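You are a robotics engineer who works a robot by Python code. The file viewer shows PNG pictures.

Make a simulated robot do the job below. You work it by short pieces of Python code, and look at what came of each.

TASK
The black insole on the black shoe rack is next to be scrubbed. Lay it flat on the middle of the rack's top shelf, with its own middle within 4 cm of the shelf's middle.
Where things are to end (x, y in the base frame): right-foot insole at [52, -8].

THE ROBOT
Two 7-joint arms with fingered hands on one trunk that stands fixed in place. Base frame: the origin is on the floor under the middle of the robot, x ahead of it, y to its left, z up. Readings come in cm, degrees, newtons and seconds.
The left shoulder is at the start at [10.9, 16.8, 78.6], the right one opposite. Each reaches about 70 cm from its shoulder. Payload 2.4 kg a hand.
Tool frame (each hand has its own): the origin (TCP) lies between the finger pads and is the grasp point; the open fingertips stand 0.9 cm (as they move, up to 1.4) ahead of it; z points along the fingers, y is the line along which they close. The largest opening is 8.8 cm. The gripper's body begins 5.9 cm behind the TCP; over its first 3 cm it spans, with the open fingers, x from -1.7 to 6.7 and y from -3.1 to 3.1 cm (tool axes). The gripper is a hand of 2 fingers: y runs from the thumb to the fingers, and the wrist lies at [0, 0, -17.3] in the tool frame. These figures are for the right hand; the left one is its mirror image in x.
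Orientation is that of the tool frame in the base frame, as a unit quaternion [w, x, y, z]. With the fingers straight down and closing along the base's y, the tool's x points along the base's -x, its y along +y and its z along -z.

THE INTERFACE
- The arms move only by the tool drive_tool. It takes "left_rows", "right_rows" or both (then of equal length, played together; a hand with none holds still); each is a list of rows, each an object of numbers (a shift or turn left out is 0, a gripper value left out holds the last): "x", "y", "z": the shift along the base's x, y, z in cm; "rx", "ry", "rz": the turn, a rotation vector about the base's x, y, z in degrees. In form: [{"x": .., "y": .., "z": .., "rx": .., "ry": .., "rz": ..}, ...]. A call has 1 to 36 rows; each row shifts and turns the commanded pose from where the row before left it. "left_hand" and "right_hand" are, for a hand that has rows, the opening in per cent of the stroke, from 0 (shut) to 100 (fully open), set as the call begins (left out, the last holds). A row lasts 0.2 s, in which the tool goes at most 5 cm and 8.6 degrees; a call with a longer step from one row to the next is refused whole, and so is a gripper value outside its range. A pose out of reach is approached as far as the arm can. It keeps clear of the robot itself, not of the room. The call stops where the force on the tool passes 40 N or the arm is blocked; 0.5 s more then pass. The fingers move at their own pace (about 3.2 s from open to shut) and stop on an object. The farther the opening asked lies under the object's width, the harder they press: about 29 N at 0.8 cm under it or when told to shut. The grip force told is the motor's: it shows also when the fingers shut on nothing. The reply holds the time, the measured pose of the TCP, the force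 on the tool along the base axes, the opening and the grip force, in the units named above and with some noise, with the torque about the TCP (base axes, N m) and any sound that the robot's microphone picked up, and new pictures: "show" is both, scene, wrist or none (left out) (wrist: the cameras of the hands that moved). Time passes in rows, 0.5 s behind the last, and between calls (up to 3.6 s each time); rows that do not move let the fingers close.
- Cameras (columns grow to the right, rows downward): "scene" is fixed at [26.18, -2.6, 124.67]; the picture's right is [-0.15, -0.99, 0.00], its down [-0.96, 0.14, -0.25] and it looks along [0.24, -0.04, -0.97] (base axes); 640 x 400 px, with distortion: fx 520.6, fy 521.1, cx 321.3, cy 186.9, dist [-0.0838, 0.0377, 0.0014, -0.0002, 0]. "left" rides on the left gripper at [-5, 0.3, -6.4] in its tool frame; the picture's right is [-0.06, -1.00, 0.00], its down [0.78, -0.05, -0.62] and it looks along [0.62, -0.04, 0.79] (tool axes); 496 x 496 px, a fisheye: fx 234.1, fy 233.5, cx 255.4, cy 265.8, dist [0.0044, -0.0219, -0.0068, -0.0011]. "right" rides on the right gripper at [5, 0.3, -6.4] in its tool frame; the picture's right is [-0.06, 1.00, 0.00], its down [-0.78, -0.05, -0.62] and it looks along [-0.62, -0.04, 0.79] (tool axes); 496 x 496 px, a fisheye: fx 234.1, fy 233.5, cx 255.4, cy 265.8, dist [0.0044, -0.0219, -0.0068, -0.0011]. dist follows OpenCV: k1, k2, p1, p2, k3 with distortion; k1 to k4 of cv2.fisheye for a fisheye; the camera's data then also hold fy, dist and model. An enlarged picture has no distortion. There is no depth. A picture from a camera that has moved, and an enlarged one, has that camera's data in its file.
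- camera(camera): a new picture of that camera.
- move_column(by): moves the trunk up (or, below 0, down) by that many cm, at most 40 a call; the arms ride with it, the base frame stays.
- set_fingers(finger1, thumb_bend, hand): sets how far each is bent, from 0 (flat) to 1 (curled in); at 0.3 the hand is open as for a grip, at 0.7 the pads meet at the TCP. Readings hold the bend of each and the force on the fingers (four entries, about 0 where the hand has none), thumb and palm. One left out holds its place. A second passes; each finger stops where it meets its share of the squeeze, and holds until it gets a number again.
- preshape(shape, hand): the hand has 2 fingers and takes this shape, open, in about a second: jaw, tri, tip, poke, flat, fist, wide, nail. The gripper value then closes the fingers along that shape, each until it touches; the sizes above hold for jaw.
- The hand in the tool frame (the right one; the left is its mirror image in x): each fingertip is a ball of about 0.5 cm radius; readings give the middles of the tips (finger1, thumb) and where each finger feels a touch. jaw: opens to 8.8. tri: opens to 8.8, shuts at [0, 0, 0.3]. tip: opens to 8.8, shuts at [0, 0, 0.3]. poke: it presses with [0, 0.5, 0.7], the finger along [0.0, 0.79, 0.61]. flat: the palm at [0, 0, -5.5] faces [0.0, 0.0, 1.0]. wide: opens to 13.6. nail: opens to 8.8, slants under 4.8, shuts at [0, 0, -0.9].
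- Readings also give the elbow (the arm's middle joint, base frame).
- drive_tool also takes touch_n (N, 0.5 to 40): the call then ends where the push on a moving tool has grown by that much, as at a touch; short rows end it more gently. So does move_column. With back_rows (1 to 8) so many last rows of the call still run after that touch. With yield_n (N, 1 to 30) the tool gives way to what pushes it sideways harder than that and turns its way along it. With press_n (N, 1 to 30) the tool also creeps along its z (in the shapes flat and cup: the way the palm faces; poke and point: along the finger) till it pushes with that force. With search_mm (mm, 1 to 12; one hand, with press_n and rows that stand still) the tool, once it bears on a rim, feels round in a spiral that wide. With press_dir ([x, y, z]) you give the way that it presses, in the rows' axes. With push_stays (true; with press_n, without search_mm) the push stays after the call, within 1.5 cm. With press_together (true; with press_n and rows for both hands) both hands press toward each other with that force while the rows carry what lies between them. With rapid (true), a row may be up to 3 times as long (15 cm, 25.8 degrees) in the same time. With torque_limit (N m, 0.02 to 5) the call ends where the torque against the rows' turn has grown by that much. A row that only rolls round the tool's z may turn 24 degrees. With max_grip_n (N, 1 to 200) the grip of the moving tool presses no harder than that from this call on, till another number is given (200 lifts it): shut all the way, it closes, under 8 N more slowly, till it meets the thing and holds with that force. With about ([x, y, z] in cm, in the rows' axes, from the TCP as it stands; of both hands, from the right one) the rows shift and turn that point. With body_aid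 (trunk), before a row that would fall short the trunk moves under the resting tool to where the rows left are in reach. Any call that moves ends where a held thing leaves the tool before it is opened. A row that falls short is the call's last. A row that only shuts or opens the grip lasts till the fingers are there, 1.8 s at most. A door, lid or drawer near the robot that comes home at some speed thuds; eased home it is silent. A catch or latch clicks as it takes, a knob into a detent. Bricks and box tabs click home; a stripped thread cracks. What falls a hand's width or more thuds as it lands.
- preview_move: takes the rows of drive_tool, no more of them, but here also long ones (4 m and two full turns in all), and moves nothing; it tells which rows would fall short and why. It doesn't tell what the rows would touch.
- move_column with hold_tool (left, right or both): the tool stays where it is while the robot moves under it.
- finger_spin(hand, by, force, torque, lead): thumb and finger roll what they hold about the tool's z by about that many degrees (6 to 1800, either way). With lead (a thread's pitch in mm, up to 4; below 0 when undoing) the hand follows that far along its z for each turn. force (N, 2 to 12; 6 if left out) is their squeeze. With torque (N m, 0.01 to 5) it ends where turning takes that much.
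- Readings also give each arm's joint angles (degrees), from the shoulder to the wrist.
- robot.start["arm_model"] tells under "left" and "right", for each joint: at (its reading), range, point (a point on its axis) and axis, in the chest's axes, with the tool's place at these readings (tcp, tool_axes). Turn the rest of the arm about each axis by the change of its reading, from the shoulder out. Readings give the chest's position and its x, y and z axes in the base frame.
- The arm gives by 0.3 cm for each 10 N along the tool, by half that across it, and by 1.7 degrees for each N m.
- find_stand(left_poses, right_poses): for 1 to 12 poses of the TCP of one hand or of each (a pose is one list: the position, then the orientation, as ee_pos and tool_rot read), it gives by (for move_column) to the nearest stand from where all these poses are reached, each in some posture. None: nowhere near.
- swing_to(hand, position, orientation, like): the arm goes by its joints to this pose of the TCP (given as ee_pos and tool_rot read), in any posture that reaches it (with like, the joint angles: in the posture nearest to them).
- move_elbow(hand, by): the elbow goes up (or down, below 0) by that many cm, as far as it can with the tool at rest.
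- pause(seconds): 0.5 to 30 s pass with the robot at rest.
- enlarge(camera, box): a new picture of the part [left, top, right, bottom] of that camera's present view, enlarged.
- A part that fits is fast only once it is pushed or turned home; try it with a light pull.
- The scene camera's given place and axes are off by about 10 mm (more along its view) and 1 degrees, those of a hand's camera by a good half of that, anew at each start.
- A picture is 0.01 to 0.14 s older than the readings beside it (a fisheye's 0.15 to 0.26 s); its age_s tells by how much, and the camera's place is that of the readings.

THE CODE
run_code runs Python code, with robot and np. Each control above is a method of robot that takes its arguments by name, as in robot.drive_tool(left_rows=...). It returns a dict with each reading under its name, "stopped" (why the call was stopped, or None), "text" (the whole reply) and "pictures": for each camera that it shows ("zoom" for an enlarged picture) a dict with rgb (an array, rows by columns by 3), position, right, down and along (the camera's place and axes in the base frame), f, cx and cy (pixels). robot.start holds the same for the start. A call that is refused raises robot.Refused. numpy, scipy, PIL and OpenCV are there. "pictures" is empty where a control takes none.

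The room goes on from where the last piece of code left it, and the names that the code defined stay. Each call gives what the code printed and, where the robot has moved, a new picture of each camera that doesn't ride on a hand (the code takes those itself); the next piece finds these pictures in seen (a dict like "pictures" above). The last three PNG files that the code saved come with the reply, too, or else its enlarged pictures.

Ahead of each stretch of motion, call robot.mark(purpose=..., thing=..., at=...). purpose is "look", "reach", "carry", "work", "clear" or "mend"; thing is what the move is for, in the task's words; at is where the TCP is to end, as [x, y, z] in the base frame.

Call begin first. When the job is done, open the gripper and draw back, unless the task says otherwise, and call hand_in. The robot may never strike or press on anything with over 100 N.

Request:
begin()

```text
The code runs in /workdir/runs/start0.
clock: 0.0
left_ee_pos: [44.06, 10.47, 56.86]
left_tool_rot: [-0.002, 0.0, 1.0, 0.001]
left_contact_force: [-0.1, 0.2, 0.2]
left_torque: [-0.01, 0.02, 0.0]
left_grip_width: 8.8
left_finger_force: 0.0
left_shape: jaw
left_bend: [0.3, 0.3]
left_finger forces: [0.0, 0.1, 0.0, 0.1, 0.1, 0.0]
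left_fingertips: [[-0.04, 4.85, 0.23], [-0.07, -5.0, 0.28]]
left_joint angles: [71.5, 32.6, -49.0, 112.1, 63.2, -115.4, 151.3]
left_elbow: [30.78, 29.52, 64.95]
right_ee_pos: [35.86, -33.42, 54.93]
right_tool_rot: [-0.001, 0.0, 1.0, 0.0]
right_contact_force: [-0.4, 0.1, -0.4]
right_torque: [-0.01, -0.01, 0.02]
right_grip_width: 8.8
right_finger_force: 0.1
right_shape: jaw
right_bend: [0.3, 0.3]
right_finger forces: [0.0, 0.0, 0.0, 0.1, 0.1, 0.1]
right_fingertips: [[0.07, 4.91, 0.35], [0.03, -4.92, 0.31]]
right_joint angles: [25.4, 89.9, -18.4, 120.9, 82.5, -78.0, -58.3]
right_elbow: [13.64, -43.79, 77.75]
trunk travel left (down, up): [-2.2, 82.8]
chest position: [9.35, -0.05, 79.16]
chest axes: [[0.9317, 0.0002, -0.3633], [0.0002, 1.0, 0.0009], [0.3633, -0.001, 0.9317]]
at 0 s; pictures: scene
```

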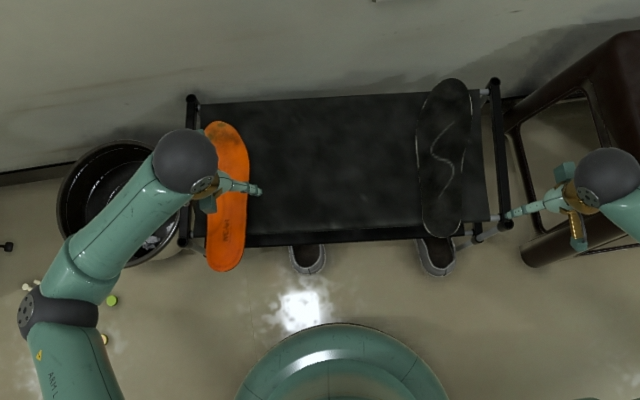

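```python
from PIL import Image
import json
print({k:v for k,v in robot.start.items() if k not in ('pictures','text')})
p=robot.start['pictures']['scene']
print({k:v for k,v in p.items() if k!='rgb'})
z1=robot.enlarge(camera='scene',box=[380,60,540,290])
print(z1['text'])
Z1=z1['pictures']['zoom']; print({k:v for k,v in Z1.items() if k!='rgb'}, Z1['rgb'].shape)
Image.fromarray(Z1['rgb']).save('z1.png')
r=robot.camera(camera='right'); R0=r['pictures']['right']; Image.fromarray(R0['rgb']).save('r0.png')
l=robot.camera(camera='left'); L0=l['pictures']['left']; Image.fromarray(L0['rgb']).save('l0.png')
print({k:v for k,v in R0.items() if k!='rgb'})
print({k:v for k,v in L0.items() if k!='rgb'})
```

```text
{'stopped': None, 'clock': 0.0, 'left_ee_pos': [44.06, 10.47, 56.86], 'left_tool_rot': [-0.002, 0.0, 1.0, 0.001], 'left_contact_force': [-0.1, 0.2, 0.2], 'left_torque': [-0.01, 0.02, 0.0], 'left_grip_width': 8.8, 'left_finger_force': 0.0, 'left_shape': 'jaw', 'left_bend': [0.3, 0.3], 'left_finger forces': [0.0, 0.1, 0.0, 0.1, 0.1, 0.0], 'left_fingertips': [[-0.04, 4.85, 0.23], [-0.07, -5.0, 0.28]], 'left_joint angles': [71.5, 32.6, -49.0, 112.1, 63.2, -115.4, 151.3], 'left_elbow': [30.78, 29.52, 64.95], 'right_ee_pos': [35.86, -33.42, 54.93], 'right_tool_rot': [-0.001, 0.0, 1.0, 0.0], 'right_contact_force': [-0.4, 0.1, -0.4], 'right_torque': [-0.01, -0.01, 0.02], 'right_grip_width': 8.8, 'right_finger_force': 0.1, 'right_shape': 'jaw', 'right_bend': [0.3, 0.3], 'right_finger forces': [0.0, 0.0, 0.0, 0.1, 0.1, 0.1], 'right_fingertips': [[0.07, 4.91, 0.35], [0.03, -4.92, 0.31]], 'right_joint angles': [25.4, 89.9, -18.4, 120.9, 82.5, -78.0, -58.3], 'right_elbow': [13.64, -43.79, 77.75], 'trunk travel left (down, up)': [-2.2, 82.8], 'chest position': [9.35, -0.05, 79.16], 'chest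 axes': [[0.9317, 0.0002, -0.3633], [0.0002, 1.0, 0.0009], [0.3633, -0.001, 0.9317]], 'arm_model': {'left': {'at': [71.5, 32.59, -49.05, 112.09, 63.21, -115.39, 151.25], 'range': [[-66.0, 170.0], [-23.0, 147.0], [-147.0, 147.0], [2.0, 144.0], [-164.0, 164.0], [-115.0, 115.0], [-172.0, 172.0]], 'point': [[1.65, 10.45, -0.06], [1.65, 16.86, -0.06], [8.15, 21.22, -2.21], [24.92, 29.66, -5.85], [29.54, 24.05, -1.55], [33.73, 10.61, 7.94], [35.75, 10.61, 2.82]], 'axis': [[-0.0003, -1.0, 0.0009], [0.3131, 0.0007, 0.9497], [-0.8004, -0.5381, 0.2643], [0.0986, -0.553, -0.8273], [-0.247, 0.7918, -0.5587], [-0.816, -0.4808, -0.3208], [-0.3662, 0.0008, 0.9305]], 'slides': [False, False, False, False, False, False, False], 'tcp': [40.07, 10.6, -8.17], 'tool_axes': [[-0.9305, 0.0001, -0.3662], [0.0004, 1.0, -0.0007], [0.3662, -0.0008, -0.9305]]}, 'right': {'at': [25.43, 89.91, -18.36, 120.91, 82.54, -77.99, -58.32], 'range': [[-66.0, 170.0], [-23.0, 147.0], [-147.0, 147.0], [2.0, 144.0], [-164.0, 164.0], [-115.0, 115.0], [-172.0, 172.0]], 'point': [[1.65, -10.3, -0.04], [1.64, -16.71, -0.03], [1.65, -24.82, -0.04], [4.38, -43.75, 0.3], [12.57, -42.0, 1.36], [27.01, -33.27, 3.22], [29.02, -33.28, -1.9]], 'axis': [[-0.0003, -1.0, 0.0009], [-0.9012, -0.0001, -0.4334], [0.0003, -1.0, -0.0005], [-0.1275, -0.0005, 0.9918], [0.8508, 0.514, 0.1096], [0.4889, -0.8506, 0.1934], [0.3654, -0.0015, -0.9308]], 'slides': [False, False, False, False, False, False, False], 'tcp': [33.34, -33.3, -12.89], 'tool_axes': [[-0.9308, -0.0006, -0.3654], [0.0, 1.0, -0.0017], [0.3654, -0.0015, -0.9308]]}}}
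{'position': array([ 26.18,  -2.6 , 124.67]), 'right': array([-0.1464, -0.9892,  0.    ]), 'down': array([-0.959 ,  0.1419, -0.2454]), 'along': array([ 0.2428, -0.0359, -0.9694]), 'f': 520.6, 'cx': 321.3, 'cy': 186.9, 'fy': 521.1, 'dist': array([-0.0838,  0.0377,  0.0014, -0.0002,  0.    ]), 'model': 'radial', 'age_s': 0.113}
1.70 times; it has an f, cx and cy of its own
{'position': array([ 26.18,  -2.6 , 124.67]), 'right': array([-0.1464, -0.9892,  0.    ]), 'down': array([-0.959 ,  0.1419, -0.2454]), 'along': array([ 0.2428, -0.0359, -0.9694]), 'f': 882.6, 'cx': 81.0, 'cy': 219.3, 'age_s': 0.113} (397, 640, 3)
{'position': array([ 30.92, -33.04,  61.26]), 'right': array([ 0.0612,  0.9981, -0.0016]), 'down': array([ 0.786 , -0.0471,  0.6164]), 'along': array([ 0.6152, -0.0389, -0.7874]), 'f': 234.1, 'cx': 255.4, 'cy': 265.8, 'fy': 233.5, 'dist': array([ 0.0044, -0.0219, -0.0068, -0.0011]), 'model': 'fisheye', 'age_s': 0.191}
{'position': array([48.91, 10.81, 63.17]), 'right': array([ 0.062 , -0.9981, -0.0012]), 'down': array([-0.7834, -0.0494,  0.6195]), 'along': array([-0.6184, -0.0374, -0.785 ]), 'f': 234.1, 'cx': 255.4, 'cy': 265.8, 'fy': 233.5, 'dist': array([ 0.0044, -0.0219, -0.0068, -0.0011]), 'model': 'fisheye', 'age_s': 0.216}
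at 0 s; pictures: z1.png, r0.png, l0.png
```

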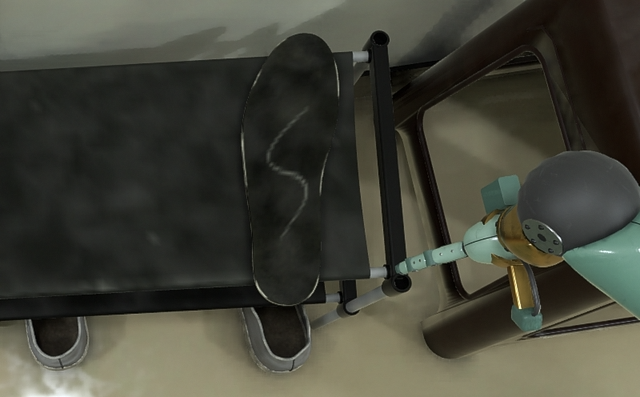

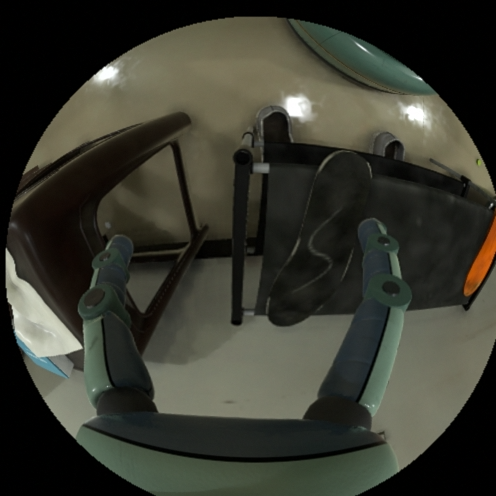

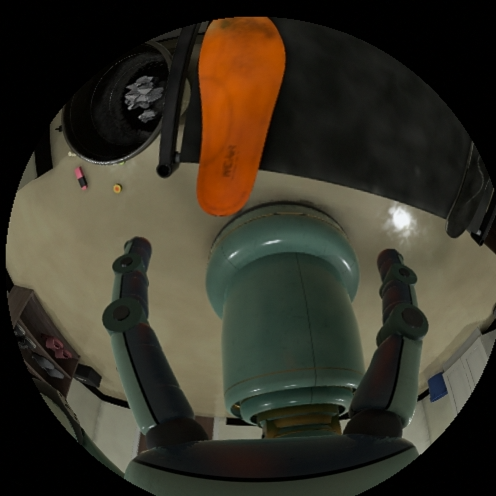

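```python
def zoom(cam,box,name,gam=0.6):
    z=robot.enlarge(camera=cam,box=box); Z=z['pictures']['zoom']
    im=(255*(Z['rgb']/255.)**gam).astype(np.uint8)
    Image.fromarray(im).save(name); print(name,z['text'],{k:v for k,v in Z.items() if k!='rgb'},Z['rgb'].shape)
    return Z
ZR=zoom('right',[220,120,420,340],'zr.png')
ZS=zoom('scene',[170,60,530,285],'zs.png')
ZL=zoom('left',[400,130,496,260],'zl.png')
```

```text
zr.png 1.57 times; it has an f, cx and cy of its own {'position': array([ 30.92, -33.04,  61.26]), 'right': array([ 0.0612,  0.9981, -0.0016]), 'down': array([ 0.786 , -0.0471,  0.6164]), 'along': array([ 0.6152, -0.0389, -0.7874]), 'f': 366.4, 'cx': 84.4, 'cy': 347.4, 'age_s': 0.191} (496, 496, 3)
zs.png 1.74 times; it has an f, cx and cy of its own {'position': array([ 26.18,  -2.6 , 124.67]), 'right': array([-0.1464, -0.9892,  0.    ]), 'down': array([-0.959 ,  0.1419, -0.2454]), 'along': array([ 0.2428, -0.0359, -0.9694]), 'f': 903.8, 'cx': 268.3, 'cy': 224.3, 'age_s': 0.113} (397, 640, 3)
zl.png 1.00 times; it has an f, cx and cy of its own {'position': array([48.91, 10.81, 63.17]), 'right': array([ 0.062 , -0.9981, -0.0012]), 'down': array([-0.7834, -0.0494,  0.6195]), 'along': array([-0.6184, -0.0374, -0.785 ]), 'f': 234.4, 'cx': -6.8, 'cy': 502.5, 'age_s': 0.216} (496, 496, 3)
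at 0 s; pictures: zr.png, zs.png, zl.png
```

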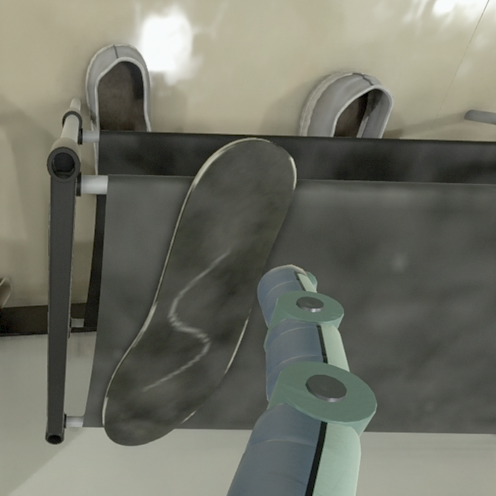

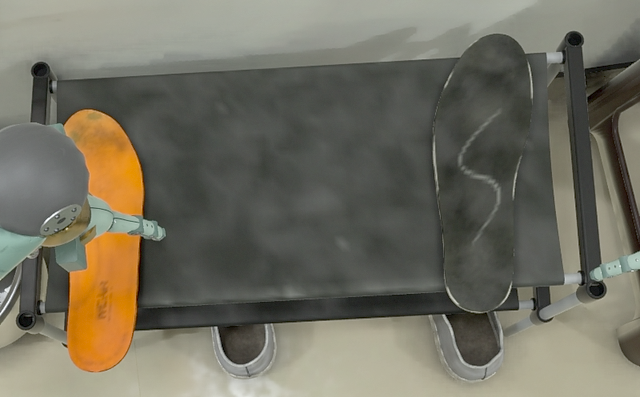

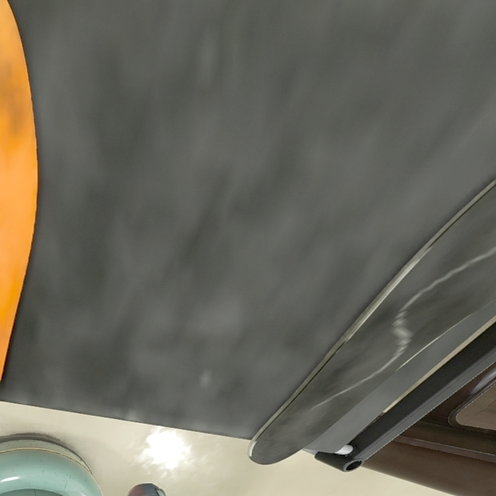

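```python
import cv2
np.set_printoptions(precision=2,suppress=True)
def ray(P,u,v):
    if 'dist' in P and P.get('model') is not None:
        K=np.array([[P['f'],0,P['cx']],[0,P.get('fy',P['f']),P['cy']],[0,0,1.]])
        pt=np.array([[[u,v]]],float)
        n=(cv2.fisheye.undistortPoints(pt,K,np.array(P['dist'],float)) if P['model']=='fisheye' else cv2.undistortPoints(pt,K,np.array(P['dist'],float)))[0,0]
    else: n=((u-P['cx'])/P['f'],(v-P['cy'])/P['f'])
    d=P['along']+n[0]*P['right']+n[1]*P['down']
    return np.array(P['position'],float),d/np.linalg.norm(d)
def tri(*obs):
    A=np.zeros((3,3));b=np.zeros(3);rs=[ray(*o) for o in obs]
    for o,d in rs:
        M=np.eye(3)-np.outer(d,d);A+=M;b+=M@o
    x=np.linalg.solve(A,b)
    return x,np.array([np.linalg.norm(np.cross(x-o,d)) for o,d in rs])
def onz(P,u,v,z):
    o,d=ray(P,u,v);return o+d*(z-o[2])/d[2]
def proj(P,X):
    d=np.array(X,float)-P['position'];c=np.array([d@P['right'],d@P['down'],d@P['along']])
    if P.get('model')=='fisheye':
        r=np.hypot(c[0],c[1]);th=np.arctan2(r,c[2]);k=P['dist'];td=th*(1+k[0]*th**2+k[1]*th**4+k[2]*th**6+k[3]*th**8)
        return np.array([P['cx']+P['f']*td*c[0]/r,P['cy']+P['fy']*td*c[1]/r])
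    if P.get('model')=='radial':
        K=np.array([[P['f'],0,P['cx']],[0,P.get('fy',P['f']),P['cy']],[0,0,1.]])
        return cv2.projectPoints(c[None],np.zeros(3),np.zeros(3),K,np.array(P['dist'],float))[0][0,0]
    return np.array([P['cx']+P['f']*c[0]/c[2],P['cy']+P['f']*c[1]/c[2]])
print('FR post',tri((ZR,63,160),(ZS,596,290),(ZL,353,465)))
print('RR post',tri((ZR,54,438),(ZS,574,38)))
print('FL post',tri((L0,164,170),(ZS,26,321)))
print('FR cloth',tri((ZR,108,175),(ZS,564,285)))
print('RR cloth',tri((ZR,83,427),(ZS,546,53)))
print('S1',tri((ZR,229,254),(ZS,475,243),(ZL,315,405)))
print('S2',tri((ZR,145,391),(ZS,499,111)))
print('S3',tri((ZR,172,315),(ZS,460,161),(ZL,398,320)))
print('spot',tri((ZR,399,263),(ZS,343,243),(ZL,206,378)))
print('spot',tri((ZR,399,263),(ZL,206,378)))
print('heel',tri((ZR,258,139),(ZS,480,312)))
print('toe',tri((ZR,130,445),(ZS,497,34)))
print('orange heel',tri((L0,220,216),(ZS,95,372)))
ZR2=zoom('right',[305,135,385,215],'zr2.png')
ZL2=zoom('left',[435,185,495,250],'zl2.png')
ZS2=zoom('scene',[400,170,500,250],'zs2.png')
```

```text
FR post (array([ 36.48, -35.65,  36.95]), array([1.35, 1.06, 0.6 ]))
RR post (array([ 63.01, -39.44,  36.79]), array([1.32, 1.32]))
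FL post (array([42.09, 19.58, 38.39]), array([1.02, 1.02]))
FR cloth (array([ 36.56, -32.3 ,  40.32]), array([0.8, 0.8]))
RR cloth (array([ 61.66, -36.2 ,  36.69]), array([1.35, 1.35]))
S1 (array([ 42.99, -24.64,  36.99]), array([1.3 , 1.26, 0.76]))
S2 (array([ 55.45, -29.87,  38.01]), array([1.16, 1.16]))
S3 (array([ 50.94, -26.72,  34.63]), array([1.95, 1.55, 0.73]))
spot (array([ 44.8 , -11.84,  36.46]), array([1.25, 1.22, 0.77]))
spot (array([ 44.73, -10.94,  36.28]), array([0.74, 0.74]))
heel (array([ 35.38, -24.27,  39.54]), array([0.69, 0.69]))
toe (array([ 64.05, -31.3 ,  37.51]), array([1.4, 1.4]))
orange heel (array([36.05, 13.6 , 37.05]), array([0.83, 0.83]))
zr2.png 4.25 times; it has an f, cx and cy of its own {'position': array([ 30.92, -33.04,  61.26]), 'right': array([ 0.06,  1.  , -0.  ]), 'down': array([ 0.79, -0.05,  0.62]), 'along': array([ 0.62, -0.04, -0.79]), 'f': 994.3, 'cx': -216.3, 'cy': 718.9, 'age_s': 0.191} (496, 496, 3)
zl2.png 1.03 times; it has an f, cx and cy of its own {'position': array([48.91, 10.81, 63.17]), 'right': array([ 0.06, -1.  , -0.  ]), 'down': array([-0.78, -0.05,  0.62]), 'along': array([-0.62, -0.04, -0.79]), 'f': 241.0, 'cx': -20.9, 'cy': 516.6, 'age_s': 0.216} (496, 496, 3)
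zs2.png 4.91 times; it has an f, cx and cy of its own {'position': array([ 26.18,  -2.6 , 124.67]), 'right': array([-0.15, -0.99,  0.  ]), 'down': array([-0.96,  0.14, -0.25]), 'along': array([ 0.24, -0.04, -0.97]), 'f': 2556.2, 'cx': -317.0, 'cy': 84.1, 'age_s': 0.113} (397, 640, 3)
at 0 s; pictures: zr2.png, zl2.png, zs2.png
```

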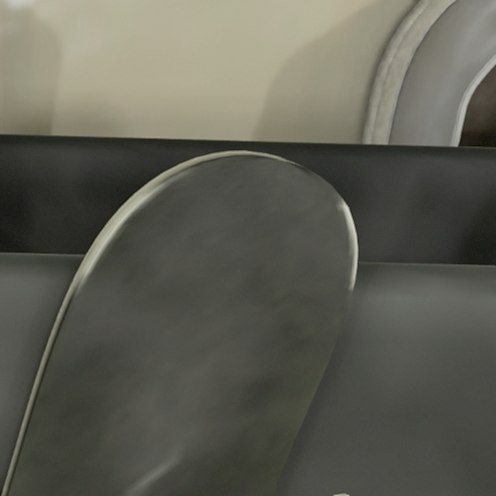

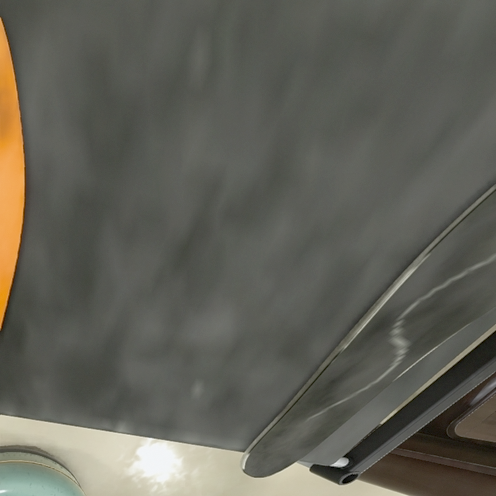

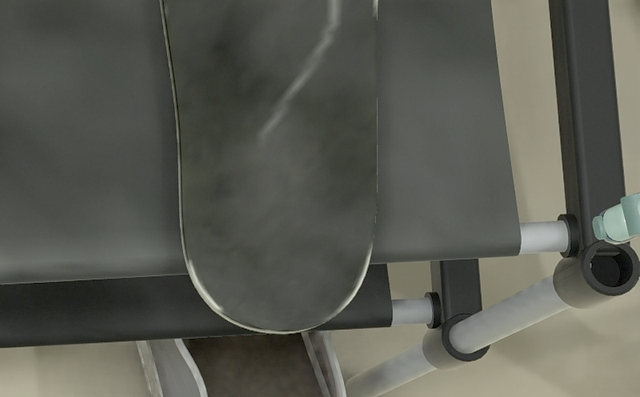

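```python
ZS3=zoom('scene',[460,185,550,245],'zs3.png')
ZS4=zoom('scene',[170,170,290,275],'zs4.png')
ZL3=zoom('left',[100,100,300,300],'zl3.png')
print(proj(ZS3,[35.79,-28.51,54.58]),proj(ZS4,[44.13,5.47,56.58]))
print(proj(R0,[35.79,-28.51,54.58]),proj(R0,[35.83,-38.34,54.62]))
print(proj(L0,[44.13,5.47,56.58]),proj(L0,[44.10,15.32,56.63]),proj(ZL3,[44.10,15.32,56.63]))
```

```text
zs3.png 6.52 times; it has an f, cx and cy of its own {'position': array([ 26.18,  -2.6 , 124.67]), 'right': array([-0.15, -0.99,  0.  ]), 'down': array([-0.96,  0.14, -0.25]), 'along': array([ 0.24, -0.04, -0.97]), 'f': 3393.3, 'cx': -892.3, 'cy': 13.3, 'age_s': 0.113} (397, 640, 3)
zs4.png 3.75 times; it has an f, cx and cy of its own {'position': array([ 26.18,  -2.6 , 124.67]), 'right': array([-0.15, -0.99,  0.  ]), 'down': array([-0.96,  0.14, -0.25]), 'along': array([ 0.24, -0.04, -0.97]), 'f': 1953.4, 'cx': 664.9, 'cy': 64.0, 'age_s': 0.113} (397, 640, 3)
zl3.png 1.62 times; it has an f, cx and cy of its own {'position': array([48.91, 10.81, 63.17]), 'right': array([ 0.06, -1.  , -0.  ]), 'down': array([-0.78, -0.05,  0.62]), 'along': array([-0.62, -0.04, -0.79]), 'f': 380.2, 'cx': 403.8, 'cy': 429.4, 'age_s': 0.216} (496, 496, 3)
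[262.01 218.56] [369.12  81.85]
[381.31 252.72] [130.9 266.2]
[382.72 263.93] [128.52 252.43] [174.34 405.16]
at 0 s; pictures: zs3.png, zs4.png, zl3.png
```

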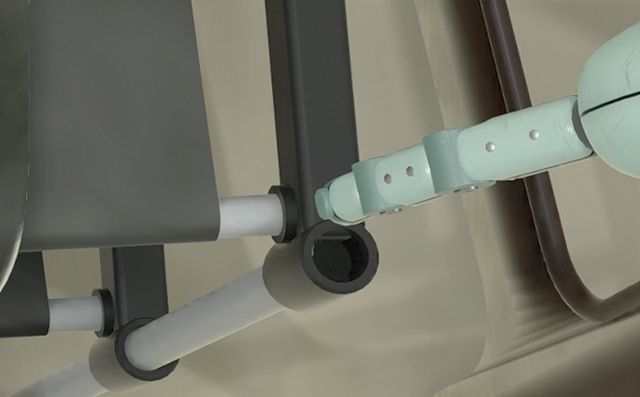

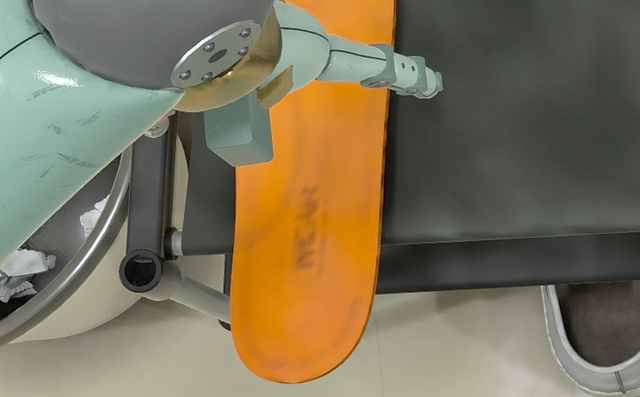

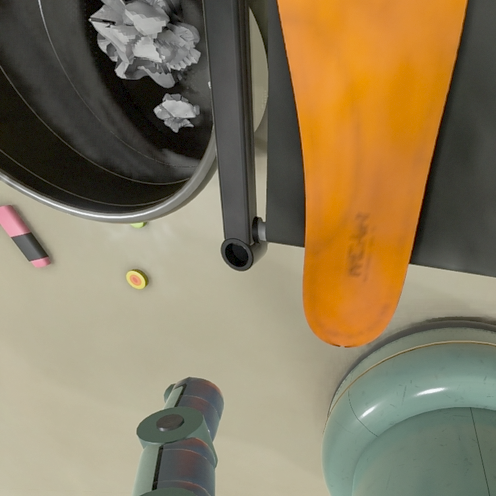

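```python
from scipy.optimize import least_squares
from scipy.spatial.transform import Rotation as Rot
def corr(P,c):
    # c: shift (cam axes, cm) and rot (cam axes, deg)
    B=np.array([P['right'],P['down'],P['along']]).T
    B2=B@Rot.from_rotvec(np.radians(c[3:6])).as_matrix()
    Q=dict(P);Q['position']=P['position']+B@c[:3];Q['right'],Q['down'],Q['along']=B2.T
    return Q
ZRf=zoom('right',[345,200,415,270],'zrf.png'); ZRt=zoom('right',[85,220,155,290],'zrt.png'); ZLt=zoom('left',[360,235,430,305],'zlt.png')
print(proj(ZRf,[35.79,-28.51,54.58]),proj(ZRt,[35.83,-38.34,54.62]),proj(ZLt,[44.13,5.47,56.58]))
```

```text
zrf.png 4.77 times; it has an f, cx and cy of its own {'position': array([ 30.92, -33.04,  61.26]), 'right': array([ 0.06,  1.  , -0.  ]), 'down': array([ 0.79, -0.05,  0.62]), 'along': array([ 0.62, -0.04, -0.79]), 'f': 1117.0, 'cx': -449.9, 'cy': 431.4, 'age_s': 0.191} (496, 496, 3)
zrt.png 4.63 times; it has an f, cx and cy of its own {'position': array([ 30.92, -33.04,  61.26]), 'right': array([ 0.06,  1.  , -0.  ]), 'down': array([ 0.79, -0.05,  0.62]), 'along': array([ 0.62, -0.04, -0.79]), 'f': 1084.3, 'cx': 991.8, 'cy': 311.7, 'age_s': 0.191} (496, 496, 3)
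zlt.png 4.54 times; it has an f, cx and cy of its own {'position': array([48.91, 10.81, 63.17]), 'right': array([ 0.06, -1.  , -0.  ]), 'down': array([-0.78, -0.05,  0.62]), 'along': array([-0.62, -0.04, -0.79]), 'f': 1063.9, 'cx': -509.8, 'cy': 223.0, 'age_s': 0.216} (496, 496, 3)
[217.86 361.85] [353.31 313.75] [134.17 213.54]
at 0 s; pictures: zrf.png, zrt.png, zlt.png
```

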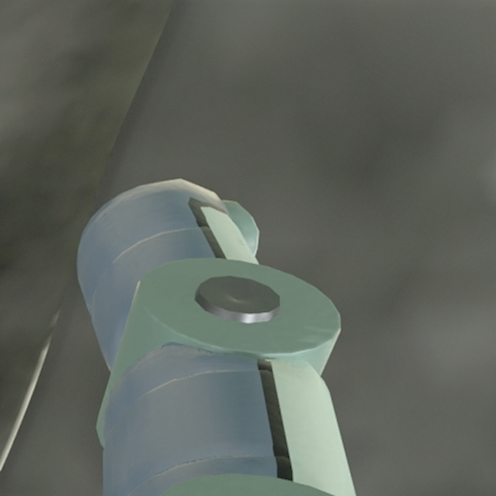

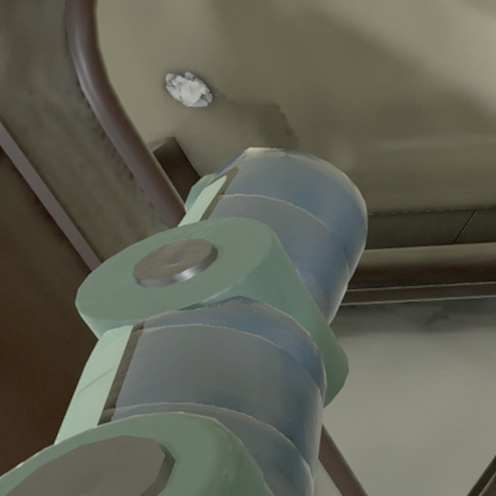

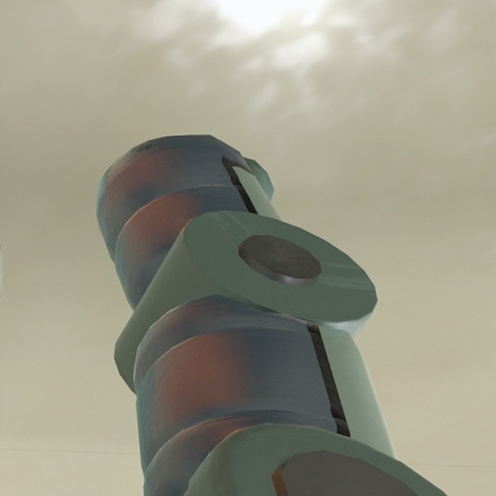

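```python
known=[('s',ZS3,332,202,[35.79,-28.51,54.58]),('s',ZS4,428,84,[44.13,5.47,56.58]),
       ('r',ZRf,160,255,[35.79,-28.51,54.58]),('r',ZRt,290,222,[35.83,-38.34,54.62]),
       ('l',ZLt,178,205,[44.13,5.47,56.58]),('l',ZL3,196,400,[44.10,15.32,56.63])]
pts={'FRpost':[('r',ZR,63,160),('s',ZS3,340,257),('l',ZL,353,465)],
'RRpost':[('r',ZR,54,438),('s',ZS,574,38)],
'FLpost':[('l',ZL3,237,254),('s',ZS4,141,271)],
'FRcloth':[('r',ZR,108,175),('s',ZS3,219,238)],
'RRcloth':[('r',ZR,83,427),('s',ZS,546,53)],
'FLcloth':[('l',ZL3,267,241),('s',ZS4,182,255)],
'S1':[('r',ZR,229,254),('s',ZS,475,243),('l',ZL,315,405)],
'S2':[('r',ZR,145,391),('s',ZS,499,111)],
'S3':[('r',ZR,172,315),('s',ZS,498,190),('l',ZL,404,345)],
'S4':[('r',ZR,208,343),('s',ZS,460,161),('l',ZL,398,320)],
'spot':[('r',ZR,399,263),('s',ZS,343,243),('l',ZL,206,378)],
'oheel':[('l',ZL3,343,347),('s',ZS4,290,383)],
'otext':[('l',ZL3,358,245),('s',ZS4,306,228)],
}
names=list(pts)
def res(x):
    C={'s':x[0:6],'r':x[6:12],'l':x[12:18]};X=x[18:].reshape(-1,3)
    r=[x[0:3]/[1,1,1.5],x[3:6]/1,x[6:9]/.5,x[9:12]/.6,x[12:15]/.5,x[15:18]/.6]
    for c,P,u,v,Xk in known:
        o,d=ray(corr(P,C[c]),u,v);r.append(np.cross(np.array(Xk)-o,d)/0.15)
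    for n,Xi in zip(names,X):
        for c,P,u,v in pts[n]:
            o,d=ray(corr(P,C[c]),u,v);r.append(np.cross(Xi-o,d)/(0.35 if n in('S3','S4','FRcloth','RRcloth','FLcloth') else 0.15))
    z={n:X[i,2] for i,n in enumerate(names)}
    r.append(np.array([z['FRpost']-z['RRpost'],z['FRpost']-z['FLpost']])/0.1)
    return np.concatenate(r)
x0=np.concatenate([np.zeros(18)]+[tri(*[o[1:] for o in pts[n]])[0] for n in names])
s=least_squares(res,x0);print(s.cost)
C={'s':s.x[0:6],'r':s.x[6:12],'l':s.x[12:18]};print(C)
for n,X in zip(names,s.x[18:].reshape(-1,3)):print(n,X)
```

```text
13.519446064440428
{'s': array([-0.45, -0.76, -1.03, -0.69, -1.11,  0.41]), 'r': array([ 0.46,  0.64,  0.14, -0.73, -0.65,  0.05]), 'l': array([-0.35,  0.09, -0.15, -0.21, -0.46,  0.56])}
FRpost [ 36.52 -34.49  37.39]
RRpost [ 62.99 -38.3   37.39]
FLpost [42.07 21.51 37.39]
FRcloth [ 37.66 -31.78  36.5 ]
RRcloth [ 61.95 -35.18  36.93]
FLcloth [42.7  19.79 36.44]
S1 [ 43.11 -23.58  37.26]
S2 [ 56.23 -28.91  37.55]
S3 [ 48.36 -27.11  37.  ]
S4 [ 50.9  -23.85  37.66]
spot [ 45.07 -10.77  36.62]
oheel [36.   15.14 37.62]
otext [42.93 13.82 37.26]
at 0 s; pictures: none, as the robot has not moved
```

```python
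def ortho(P,z,xr,yr,s=20,gam=.6,grid=2):
    xs=np.arange(xr[1],xr[0],-1/s);ys=np.arange(yr[1],yr[0],-1/s)
    X,Y=np.meshgrid(xs,ys,indexing='ij');D=np.stack([X,Y,np.full_like(X,z)],-1)-P['position']
    a,b,c=D@P['right'],D@P['down'],D@P['along']
    if P.get('model')=='fisheye':
        r=np.hypot(a,b);th=np.arctan2(r,c);k=P['dist'];td=th*(1+k[0]*th**2+k[1]*th**4+k[2]*th**6+k[3]*th**8)
        u=P['cx']+P['f']*td*a/r;v=P['cy']+P['fy']*td*b/r
    elif P.get('model')=='radial':
        x=a/c;y=b/c;k=P['dist'];r2=x*x+y*y;g=1+k[0]*r2+k[1]*r2**2
        u=P['cx']+P['f']*(x*g+2*k[2]*x*y+k[3]*(r2+2*x*x));v=P['cy']+P['fy']*(y*g+k[2]*(r2+2*y*y)+2*k[3]*x*y)
    else: u=P['cx']+P['f']*a/c;v=P['cy']+P['f']*b/c
    im=cv2.remap(P['rgb'],u.astype(np.float32),v.astype(np.float32),cv2.INTER_CUBIC)
    im=(255*(im/255.)**gam).astype(np.uint8).copy()
    if grid:
        for x in range(int(np.ceil(xr[0]/grid))*grid,int(xr[1]),grid):
            cv2.putText(im,str(x),(0,int((xr[1]-x)*s)+3),0,.35,(255,255,0))
            for y in range(int(np.ceil(yr[0]/grid))*grid,int(yr[1]),grid):
                cv2.circle(im,(int((yr[1]-y)*s),int((xr[1]-x)*s)),1,(255,0,0),-1)
        for y in range(int(np.ceil(yr[0]/grid))*grid,int(yr[1]),grid):
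            cv2.putText(im,str(y),(int((yr[1]-y)*s)-12,10),0,.35,(255,255,0))
    return im
ZS5=zoom('scene',[400,70,500,245],'zs5.png')
a=ortho(corr(ZS5,C['s']),37.2,(32,68),(-38,-16));b=ortho(corr(ZR,C['r']),37.2,(32,68),(-38,-16));c=ortho(corr(ZL,C['l']),37.2,(32,68),(-38,-16))
Image.fromarray(np.hstack([a,b,c])).save('o.png')
ZL4=zoom('left',[440,200,470,240],'zl4.png')
```

```text
zs5.png 2.24 times; it has an f, cx and cy of its own {'position': array([ 26.18,  -2.6 , 124.67]), 'right': array([-0.15, -0.99,  0.  ]), 'down': array([-0.96,  0.14, -0.25]), 'along': array([ 0.24, -0.04, -0.97]), 'f': 1165.9, 'cx': 28.5, 'cy': 265.6, 'age_s': 0.113} (397, 640, 3)
zl4.png 5.23 times; it has an f, cx and cy of its own {'position': array([48.91, 10.81, 63.17]), 'right': array([ 0.06, -1.  , -0.  ]), 'down': array([-0.78, -0.05,  0.62]), 'along': array([-0.62, -0.04, -0.79]), 'f': 1224.6, 'cx': -1256.2, 'cy': 605.4, 'age_s': 0.216} (496, 496, 3)
at 0 s; pictures: zs5.png, o.png, zl4.png
```

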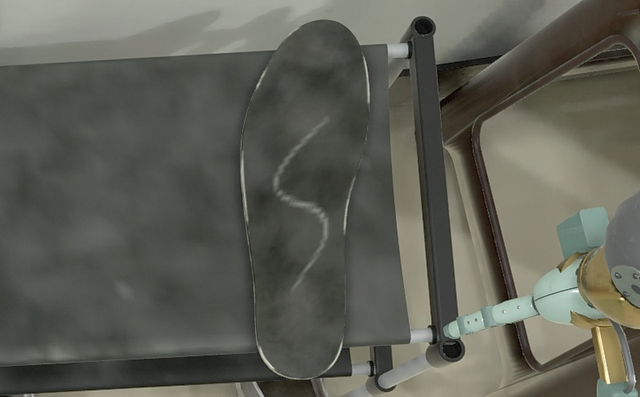

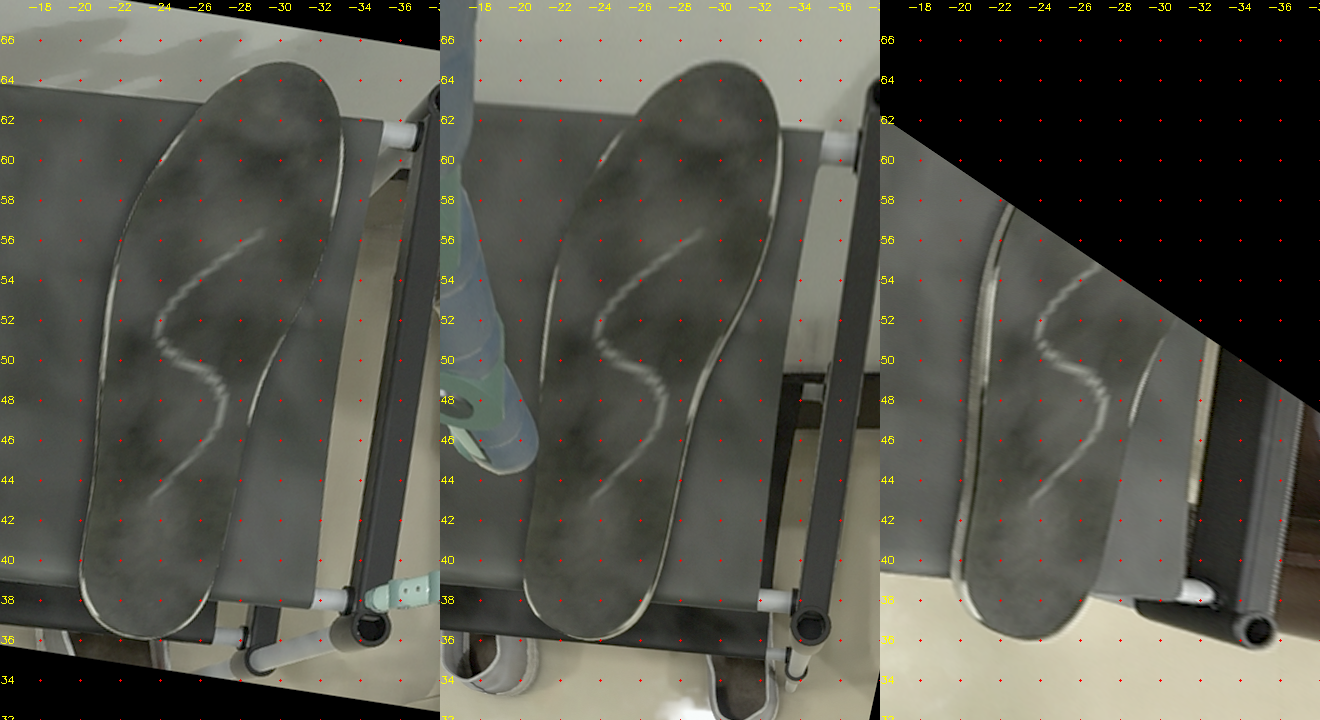

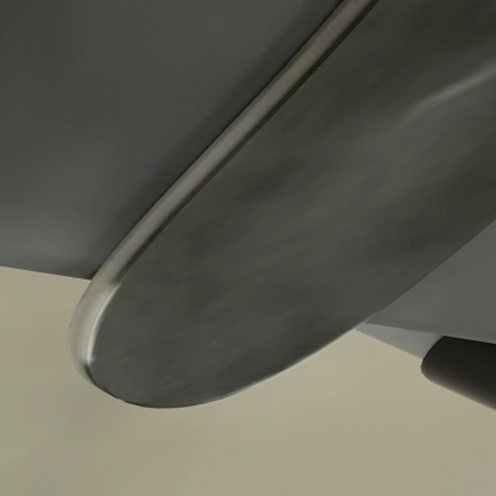

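```python
def onx(P,u,v,x):
    o,d=ray(P,u,v);return o+d*(x-o[0])/d[0]
tcp=np.array(robot.start['right_ee_pos'])
for nm,P,u,v in [('f mid',ZR,327,388),('f dist',ZRf,238,296),('t dist',ZRt,174,262),('t mid',R0,94,297)]:
    for xx in (0.7,0.9):
        X=onx(corr(P,C['r']),u,v,tcp[0]-xx)-tcp;print(nm,xx,X*[-1,1,-1])
# thickness from the left camera: top edge and bottom edge of the near side
Q=corr(ZL4,C['l'])
for top,bot in [((200,187),(185,168)),((300,82),(284,62)),((120,280),(103,266))]:
    a=onz(Q,*top,37.2);b=onz(Q,*bot,37.2);o,d=ray(Q,*bot)
    X=o+d*((a[1]-0.08*(b[0]-a[0]))-o[1])/d[1];print(a,b,X)
def rows_to(cur,tgt,rv=(0,0,0),n=10,ease=True):
    t=np.linspace(0,1,n+1);s=(3*t**2-2*t**3) if ease else t;ds=np.diff(s);D=np.array(tgt,float)-np.array(cur,float)
    return [dict(x=D[0]*k,y=D[1]*k,z=D[2]*k,rx=rv[0]*k,ry=rv[1]*k,rz=rv[2]*k) for k in ds]
rows=rows_to(tcp,[46.3,-24.7,42],(0,0,-8),10)+rows_to([46.3,-24.7,42],[46.3,-24.7,37.3],n=3)+rows_to([46.3,-24.7,37.3],[46.3,-24.7,41],n=3)+rows_to([46.3,-24.7,41],[47.8,-7.3,41],(0,0,4),n=8)+rows_to([47.8,-7.3,41],[47.8,-7.3,37.3],n=3)
print(robot.preview_move(right_rows=rows)['text'])
```

```text
f mid 0.7 [ 0.7   3.7  -3.17]
f mid 0.9 [ 0.9   3.54 -3.36]
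f dist 0.7 [ 0.7   4.41 -1.16]
f dist 0.9 [ 0.9   4.21 -1.46]
t dist 0.7 [ 0.7 -4.6 -1.2]
t dist 0.9 [ 0.9 -4.3 -1.5]
t mid 0.7 [ 0.7  -3.86 -3.11]
t mid 0.9 [ 0.9 -3.6 -3.3]
[ 41.15 -20.41  37.2 ] [ 41.53 -19.77  37.2 ] [ 41.37 -20.44  36.64]
[ 43.32 -20.74  37.2 ] [ 43.67 -20.1   37.2 ] [ 43.56 -20.77  36.64]
[ 39.04 -20.27  37.2 ] [ 39.34 -19.64  37.2 ] [ 39.14 -20.29  36.65]
every row is in reach
right fingertips at the last pose, as now bent (base frame): [[48.1, -2.4, 37.0], [47.4, -12.2, 37.1]]
at 0 s; pictures: scene
```

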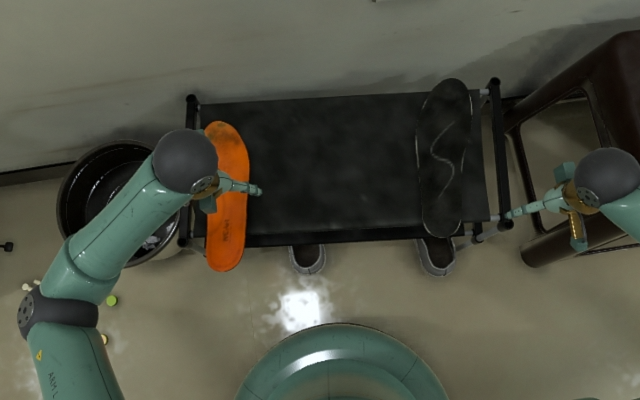

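```python
robot.mark(purpose='reach',thing='black insole',at=[47.3,-24.8,37.5])
r=robot.drive_tool(right_rows=rows_to(tcp,[47.3,-24.8,41.0],(0,0,-9),10),right_hand=100,show='none')
print(r['text'])
R1=robot.camera(camera='right')['pictures']['right']
Image.fromarray((255*(R1['rgb']/255.)**.6).astype(np.uint8)).resize((992,992)).save('r1.png')
Image.fromarray(np.hstack([ortho(corr(R1,C['r']),37.2,(32,68),(-38,-16)),ortho(corr(ZR,C['r']),37.2,(32,68),(-38,-16))])).save('o.png')
```

```text
clock: 3.1
left_ee_pos: [44.04, 10.46, 56.88]
left_tool_rot: [-0.002, 0.0, 1.0, 0.001]
left_contact_force: [0.1, -0.4, -0.3]
left_torque: [-0.04, 0.0, 0.03]
left_grip_width: 8.8
left_finger_force: 0.1
left_shape: jaw
left_bend: [0.3, 0.3]
left_finger forces: [0.1, 0.0, 0.0, 0.1, 0.0, 0.0]
left_fingertips: [[-0.04, 4.85, 0.23], [-0.07, -5.0, 0.28]]
left_joint angles: [71.6, 32.5, -49.1, 112.2, 63.3, -115.6, 151.4]
left_elbow: [30.78, 29.52, 64.95]
right_ee_pos: [47.28, -24.71, 41.1]
right_tool_rot: [0.0, 0.077, 0.997, 0.001]
right_contact_force: [0.2, 0.1, 0.3]
right_torque: [-0.02, 0.0, 0.0]
right_grip_width: 8.8
right_finger_force: 0.2
right_shape: jaw
right_bend: [0.3, 0.3]
right_finger forces: [0.0, 0.1, 0.0, 0.1, 0.0, 0.0]
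right_fingertips: [[0.07, 4.91, 0.35], [-0.04, -5.04, 0.29]]
right_joint angles: [50.8, 40.7, -38.2, 85.0, 48.7, -88.7, -57.0]
right_elbow: [23.33, -32.9, 60.93]
right joints allow a turn about the tool's z of: [300.0, -120.0]
trunk travel left (down, up): [-2.2, 82.8]
chest position: [9.39, 0.0, 79.15]
chest axes: [[0.9315, 0.0002, -0.3638], [0.0, 1.0, 0.0004], [0.3638, -0.0004, 0.9315]]
at 3 s; pictures: scene, r1.png, o.png
```

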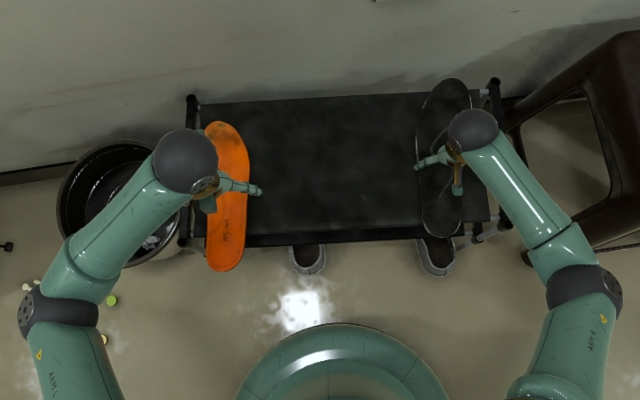

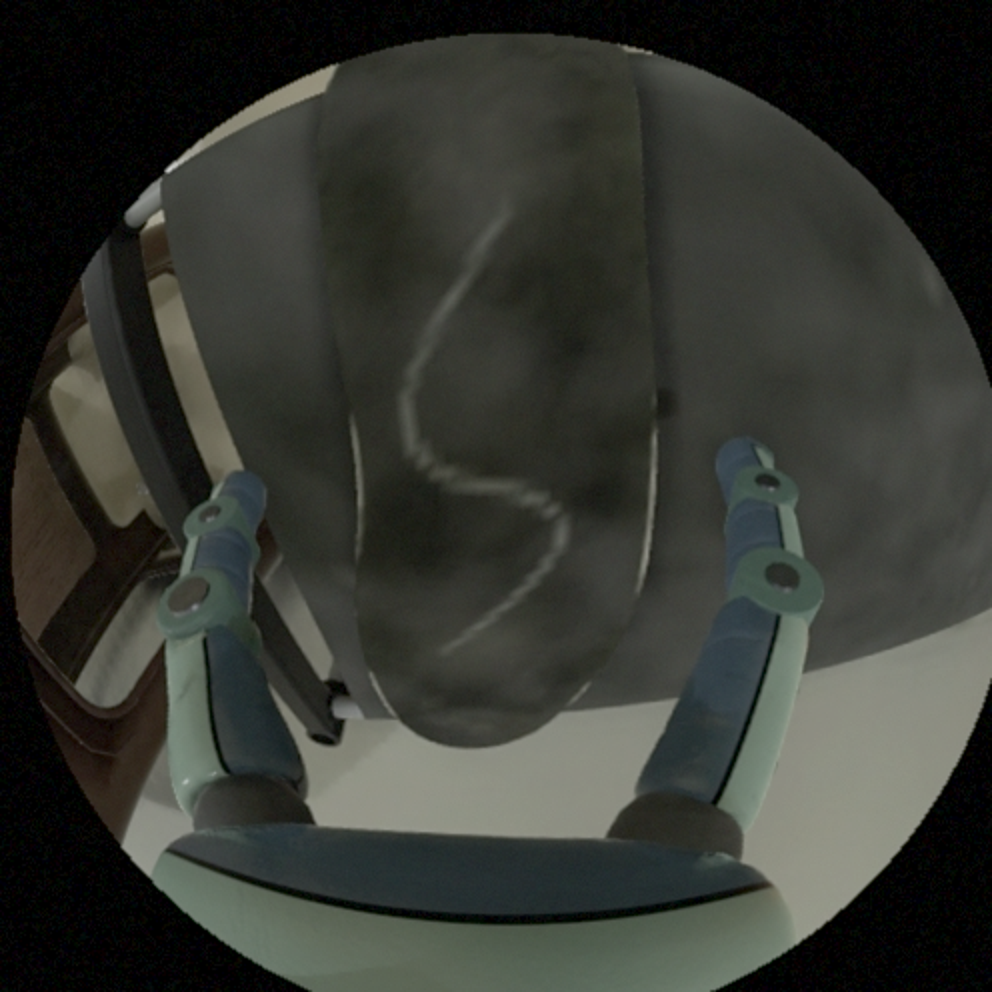

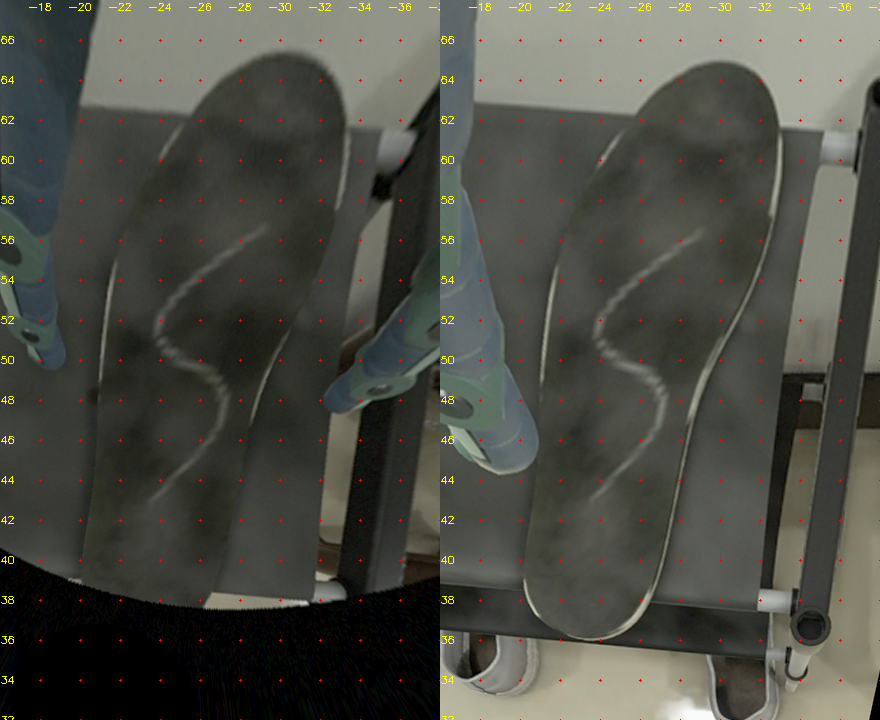

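```python
def brief(r):
    print({k:v for k,v in r.items() if k.startswith('right_') or k in('stopped','clock')})
    for ln in r['text'].split('\n'):
        if not ln.startswith(('left','right','chest','trunk','clock')):print('  ',ln)
def pic(name,cam='right'):
    P=robot.camera(camera=cam)['pictures'][cam]
    Image.fromarray((255*(P['rgb']/255.)**.6).astype(np.uint8)).resize((992,992),Image.BICUBIC).save(name);return P
rows=[dict(z=-1.0,y=-0.04),dict(z=-1.0,y=-0.03),dict(z=-0.6),dict(z=-0.35)]+[dict(z=-0.15)]*10
r=robot.drive_tool(right_rows=rows,touch_n=2.0,show='none');brief(r)
R2=pic('r2.png')
ZL5=zoom('left',[440,130,496,240],'zl5.png')
```

```text
{'stopped': "stopped in row 10 (right hand): the force on the tool changed by as much as was asked; the commanded pose now lies on the row's line, as far along as the tool got", 'clock': 6.0, 'right_ee_pos': [47.2, -24.96, 37.45], 'right_tool_rot': [-0.001, 0.077, 0.997, 0.001], 'right_contact_force': [-0.9, -0.5, 0.9], 'right_torque': [-0.03, 0.03, -0.02], 'right_grip_width': 8.8, 'right_finger_force': 0.1, 'right_shape': 'jaw', 'right_bend': [0.3, 0.3], 'right_finger forces': [0.3, 0.0, 0.1, 0.1, 0.4, 0.0], 'right_fingertips': [[-0.03, 5.03, 0.29], [-0.04, -5.04, 0.29]], 'right_touch': [None, [-0.02, -5.0, 0.78]], 'right_joint angles': [49.5, 38.1, -39.7, 78.2, 46.6, -82.9, -59.6], 'right_elbow': [23.39, -32.11, 59.92]}
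   stopped in row 10 (right hand): the force on the tool changed by as much as was asked; the commanded pose now lies on the row's line, as far along as the tool got
zl5.png 1.06 times; it has an f, cx and cy of its own {'position': array([48.89, 10.8 , 63.18]), 'right': array([ 0.06, -1.  , -0.  ]), 'down': array([-0.78, -0.05,  0.62]), 'along': array([-0.62, -0.04, -0.78]), 'f': 247.9, 'cx': -35.9, 'cy': 531.6, 'age_s': 0.227} (496, 496, 3)
at 6 s; pictures: scene, r2.png, zl5.png
```

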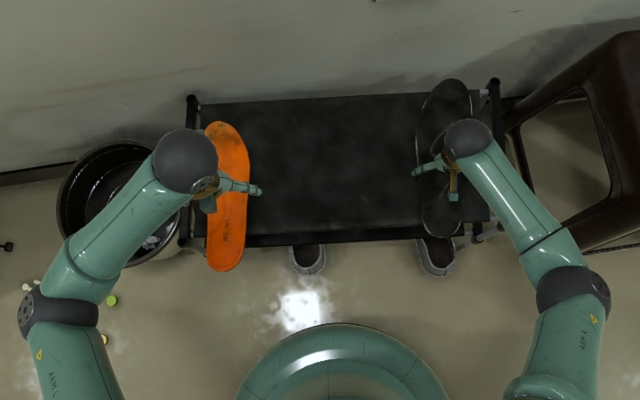

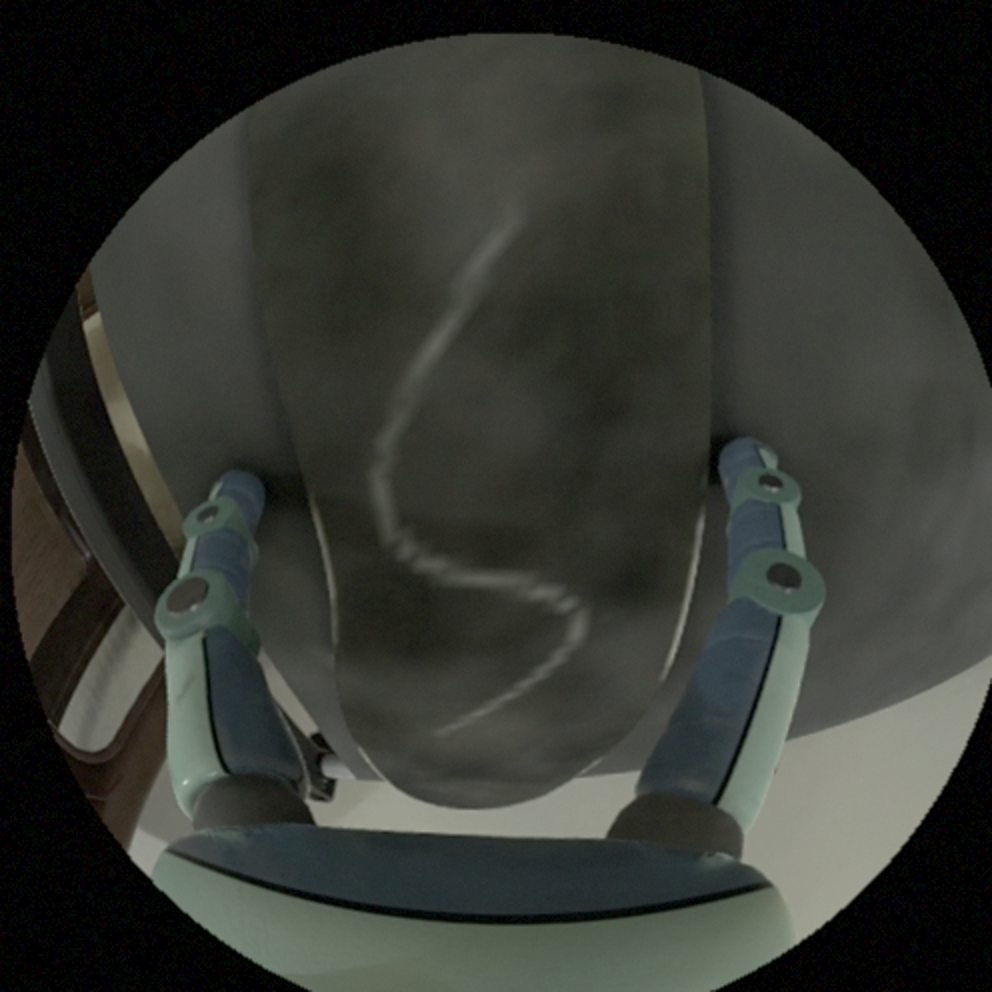

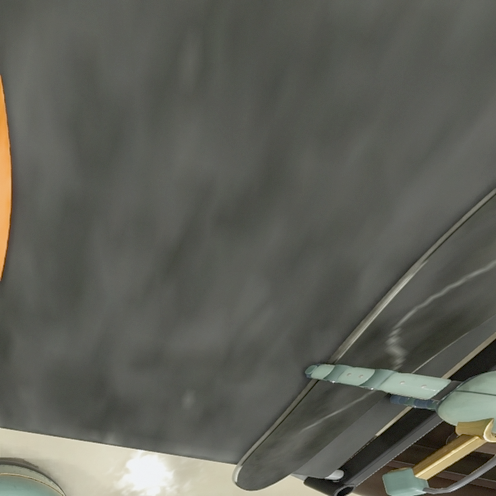

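```python
r=robot.drive_tool(right_rows=[dict(y=0.1),dict(y=0.1)]+[dict(z=0)]*6,right_hand=0,max_grip_n=8,press_n=2,show='none');brief(r)
R3=pic('r3.png')
ZL6=zoom('left',[455,180,485,215],'zl6.png')
```

```text
{'stopped': None, 'clock': 8.1, 'right_ee_pos': [47.27, -24.55, 37.45], 'right_tool_rot': [0.0, 0.077, 0.997, 0.001], 'right_contact_force': [0.2, 0.1, 1.9], 'right_mean force': [0.17, 0.19, 1.78], 'right_torque': [0.03, -0.04, 0.0], 'right_grip_width': 6.45, 'right_finger_force': 8.0, 'right_shape': 'jaw', 'right_bend': [0.44, 0.38], 'right_finger forces': [1.7, 0.0, 0.1, 0.1, 0.8, 0.0], 'right_fingertips': [[0.02, 3.45, 0.28], [0.02, -3.95, 0.43]], 'right_touch': [[0.01, 3.56, 0.88], [-0.03, -4.27, 0.86]], 'right_joint angles': [49.5, 37.7, -39.8, 78.2, 46.4, -82.8, -59.3], 'right_elbow': [23.27, -31.97, 59.98]}
zl6.png 3.57 times; it has an f, cx and cy of its own {'position': array([48.89, 10.81, 63.18]), 'right': array([ 0.06, -1.  , -0.  ]), 'down': array([-0.78, -0.05,  0.62]), 'along': array([-0.62, -0.04, -0.78]), 'f': 836.1, 'cx': -1005.8, 'cy': 657.6, 'age_s': 0.202} (496, 496, 3)
at 9 s; pictures: scene, r3.png, zl6.png
```

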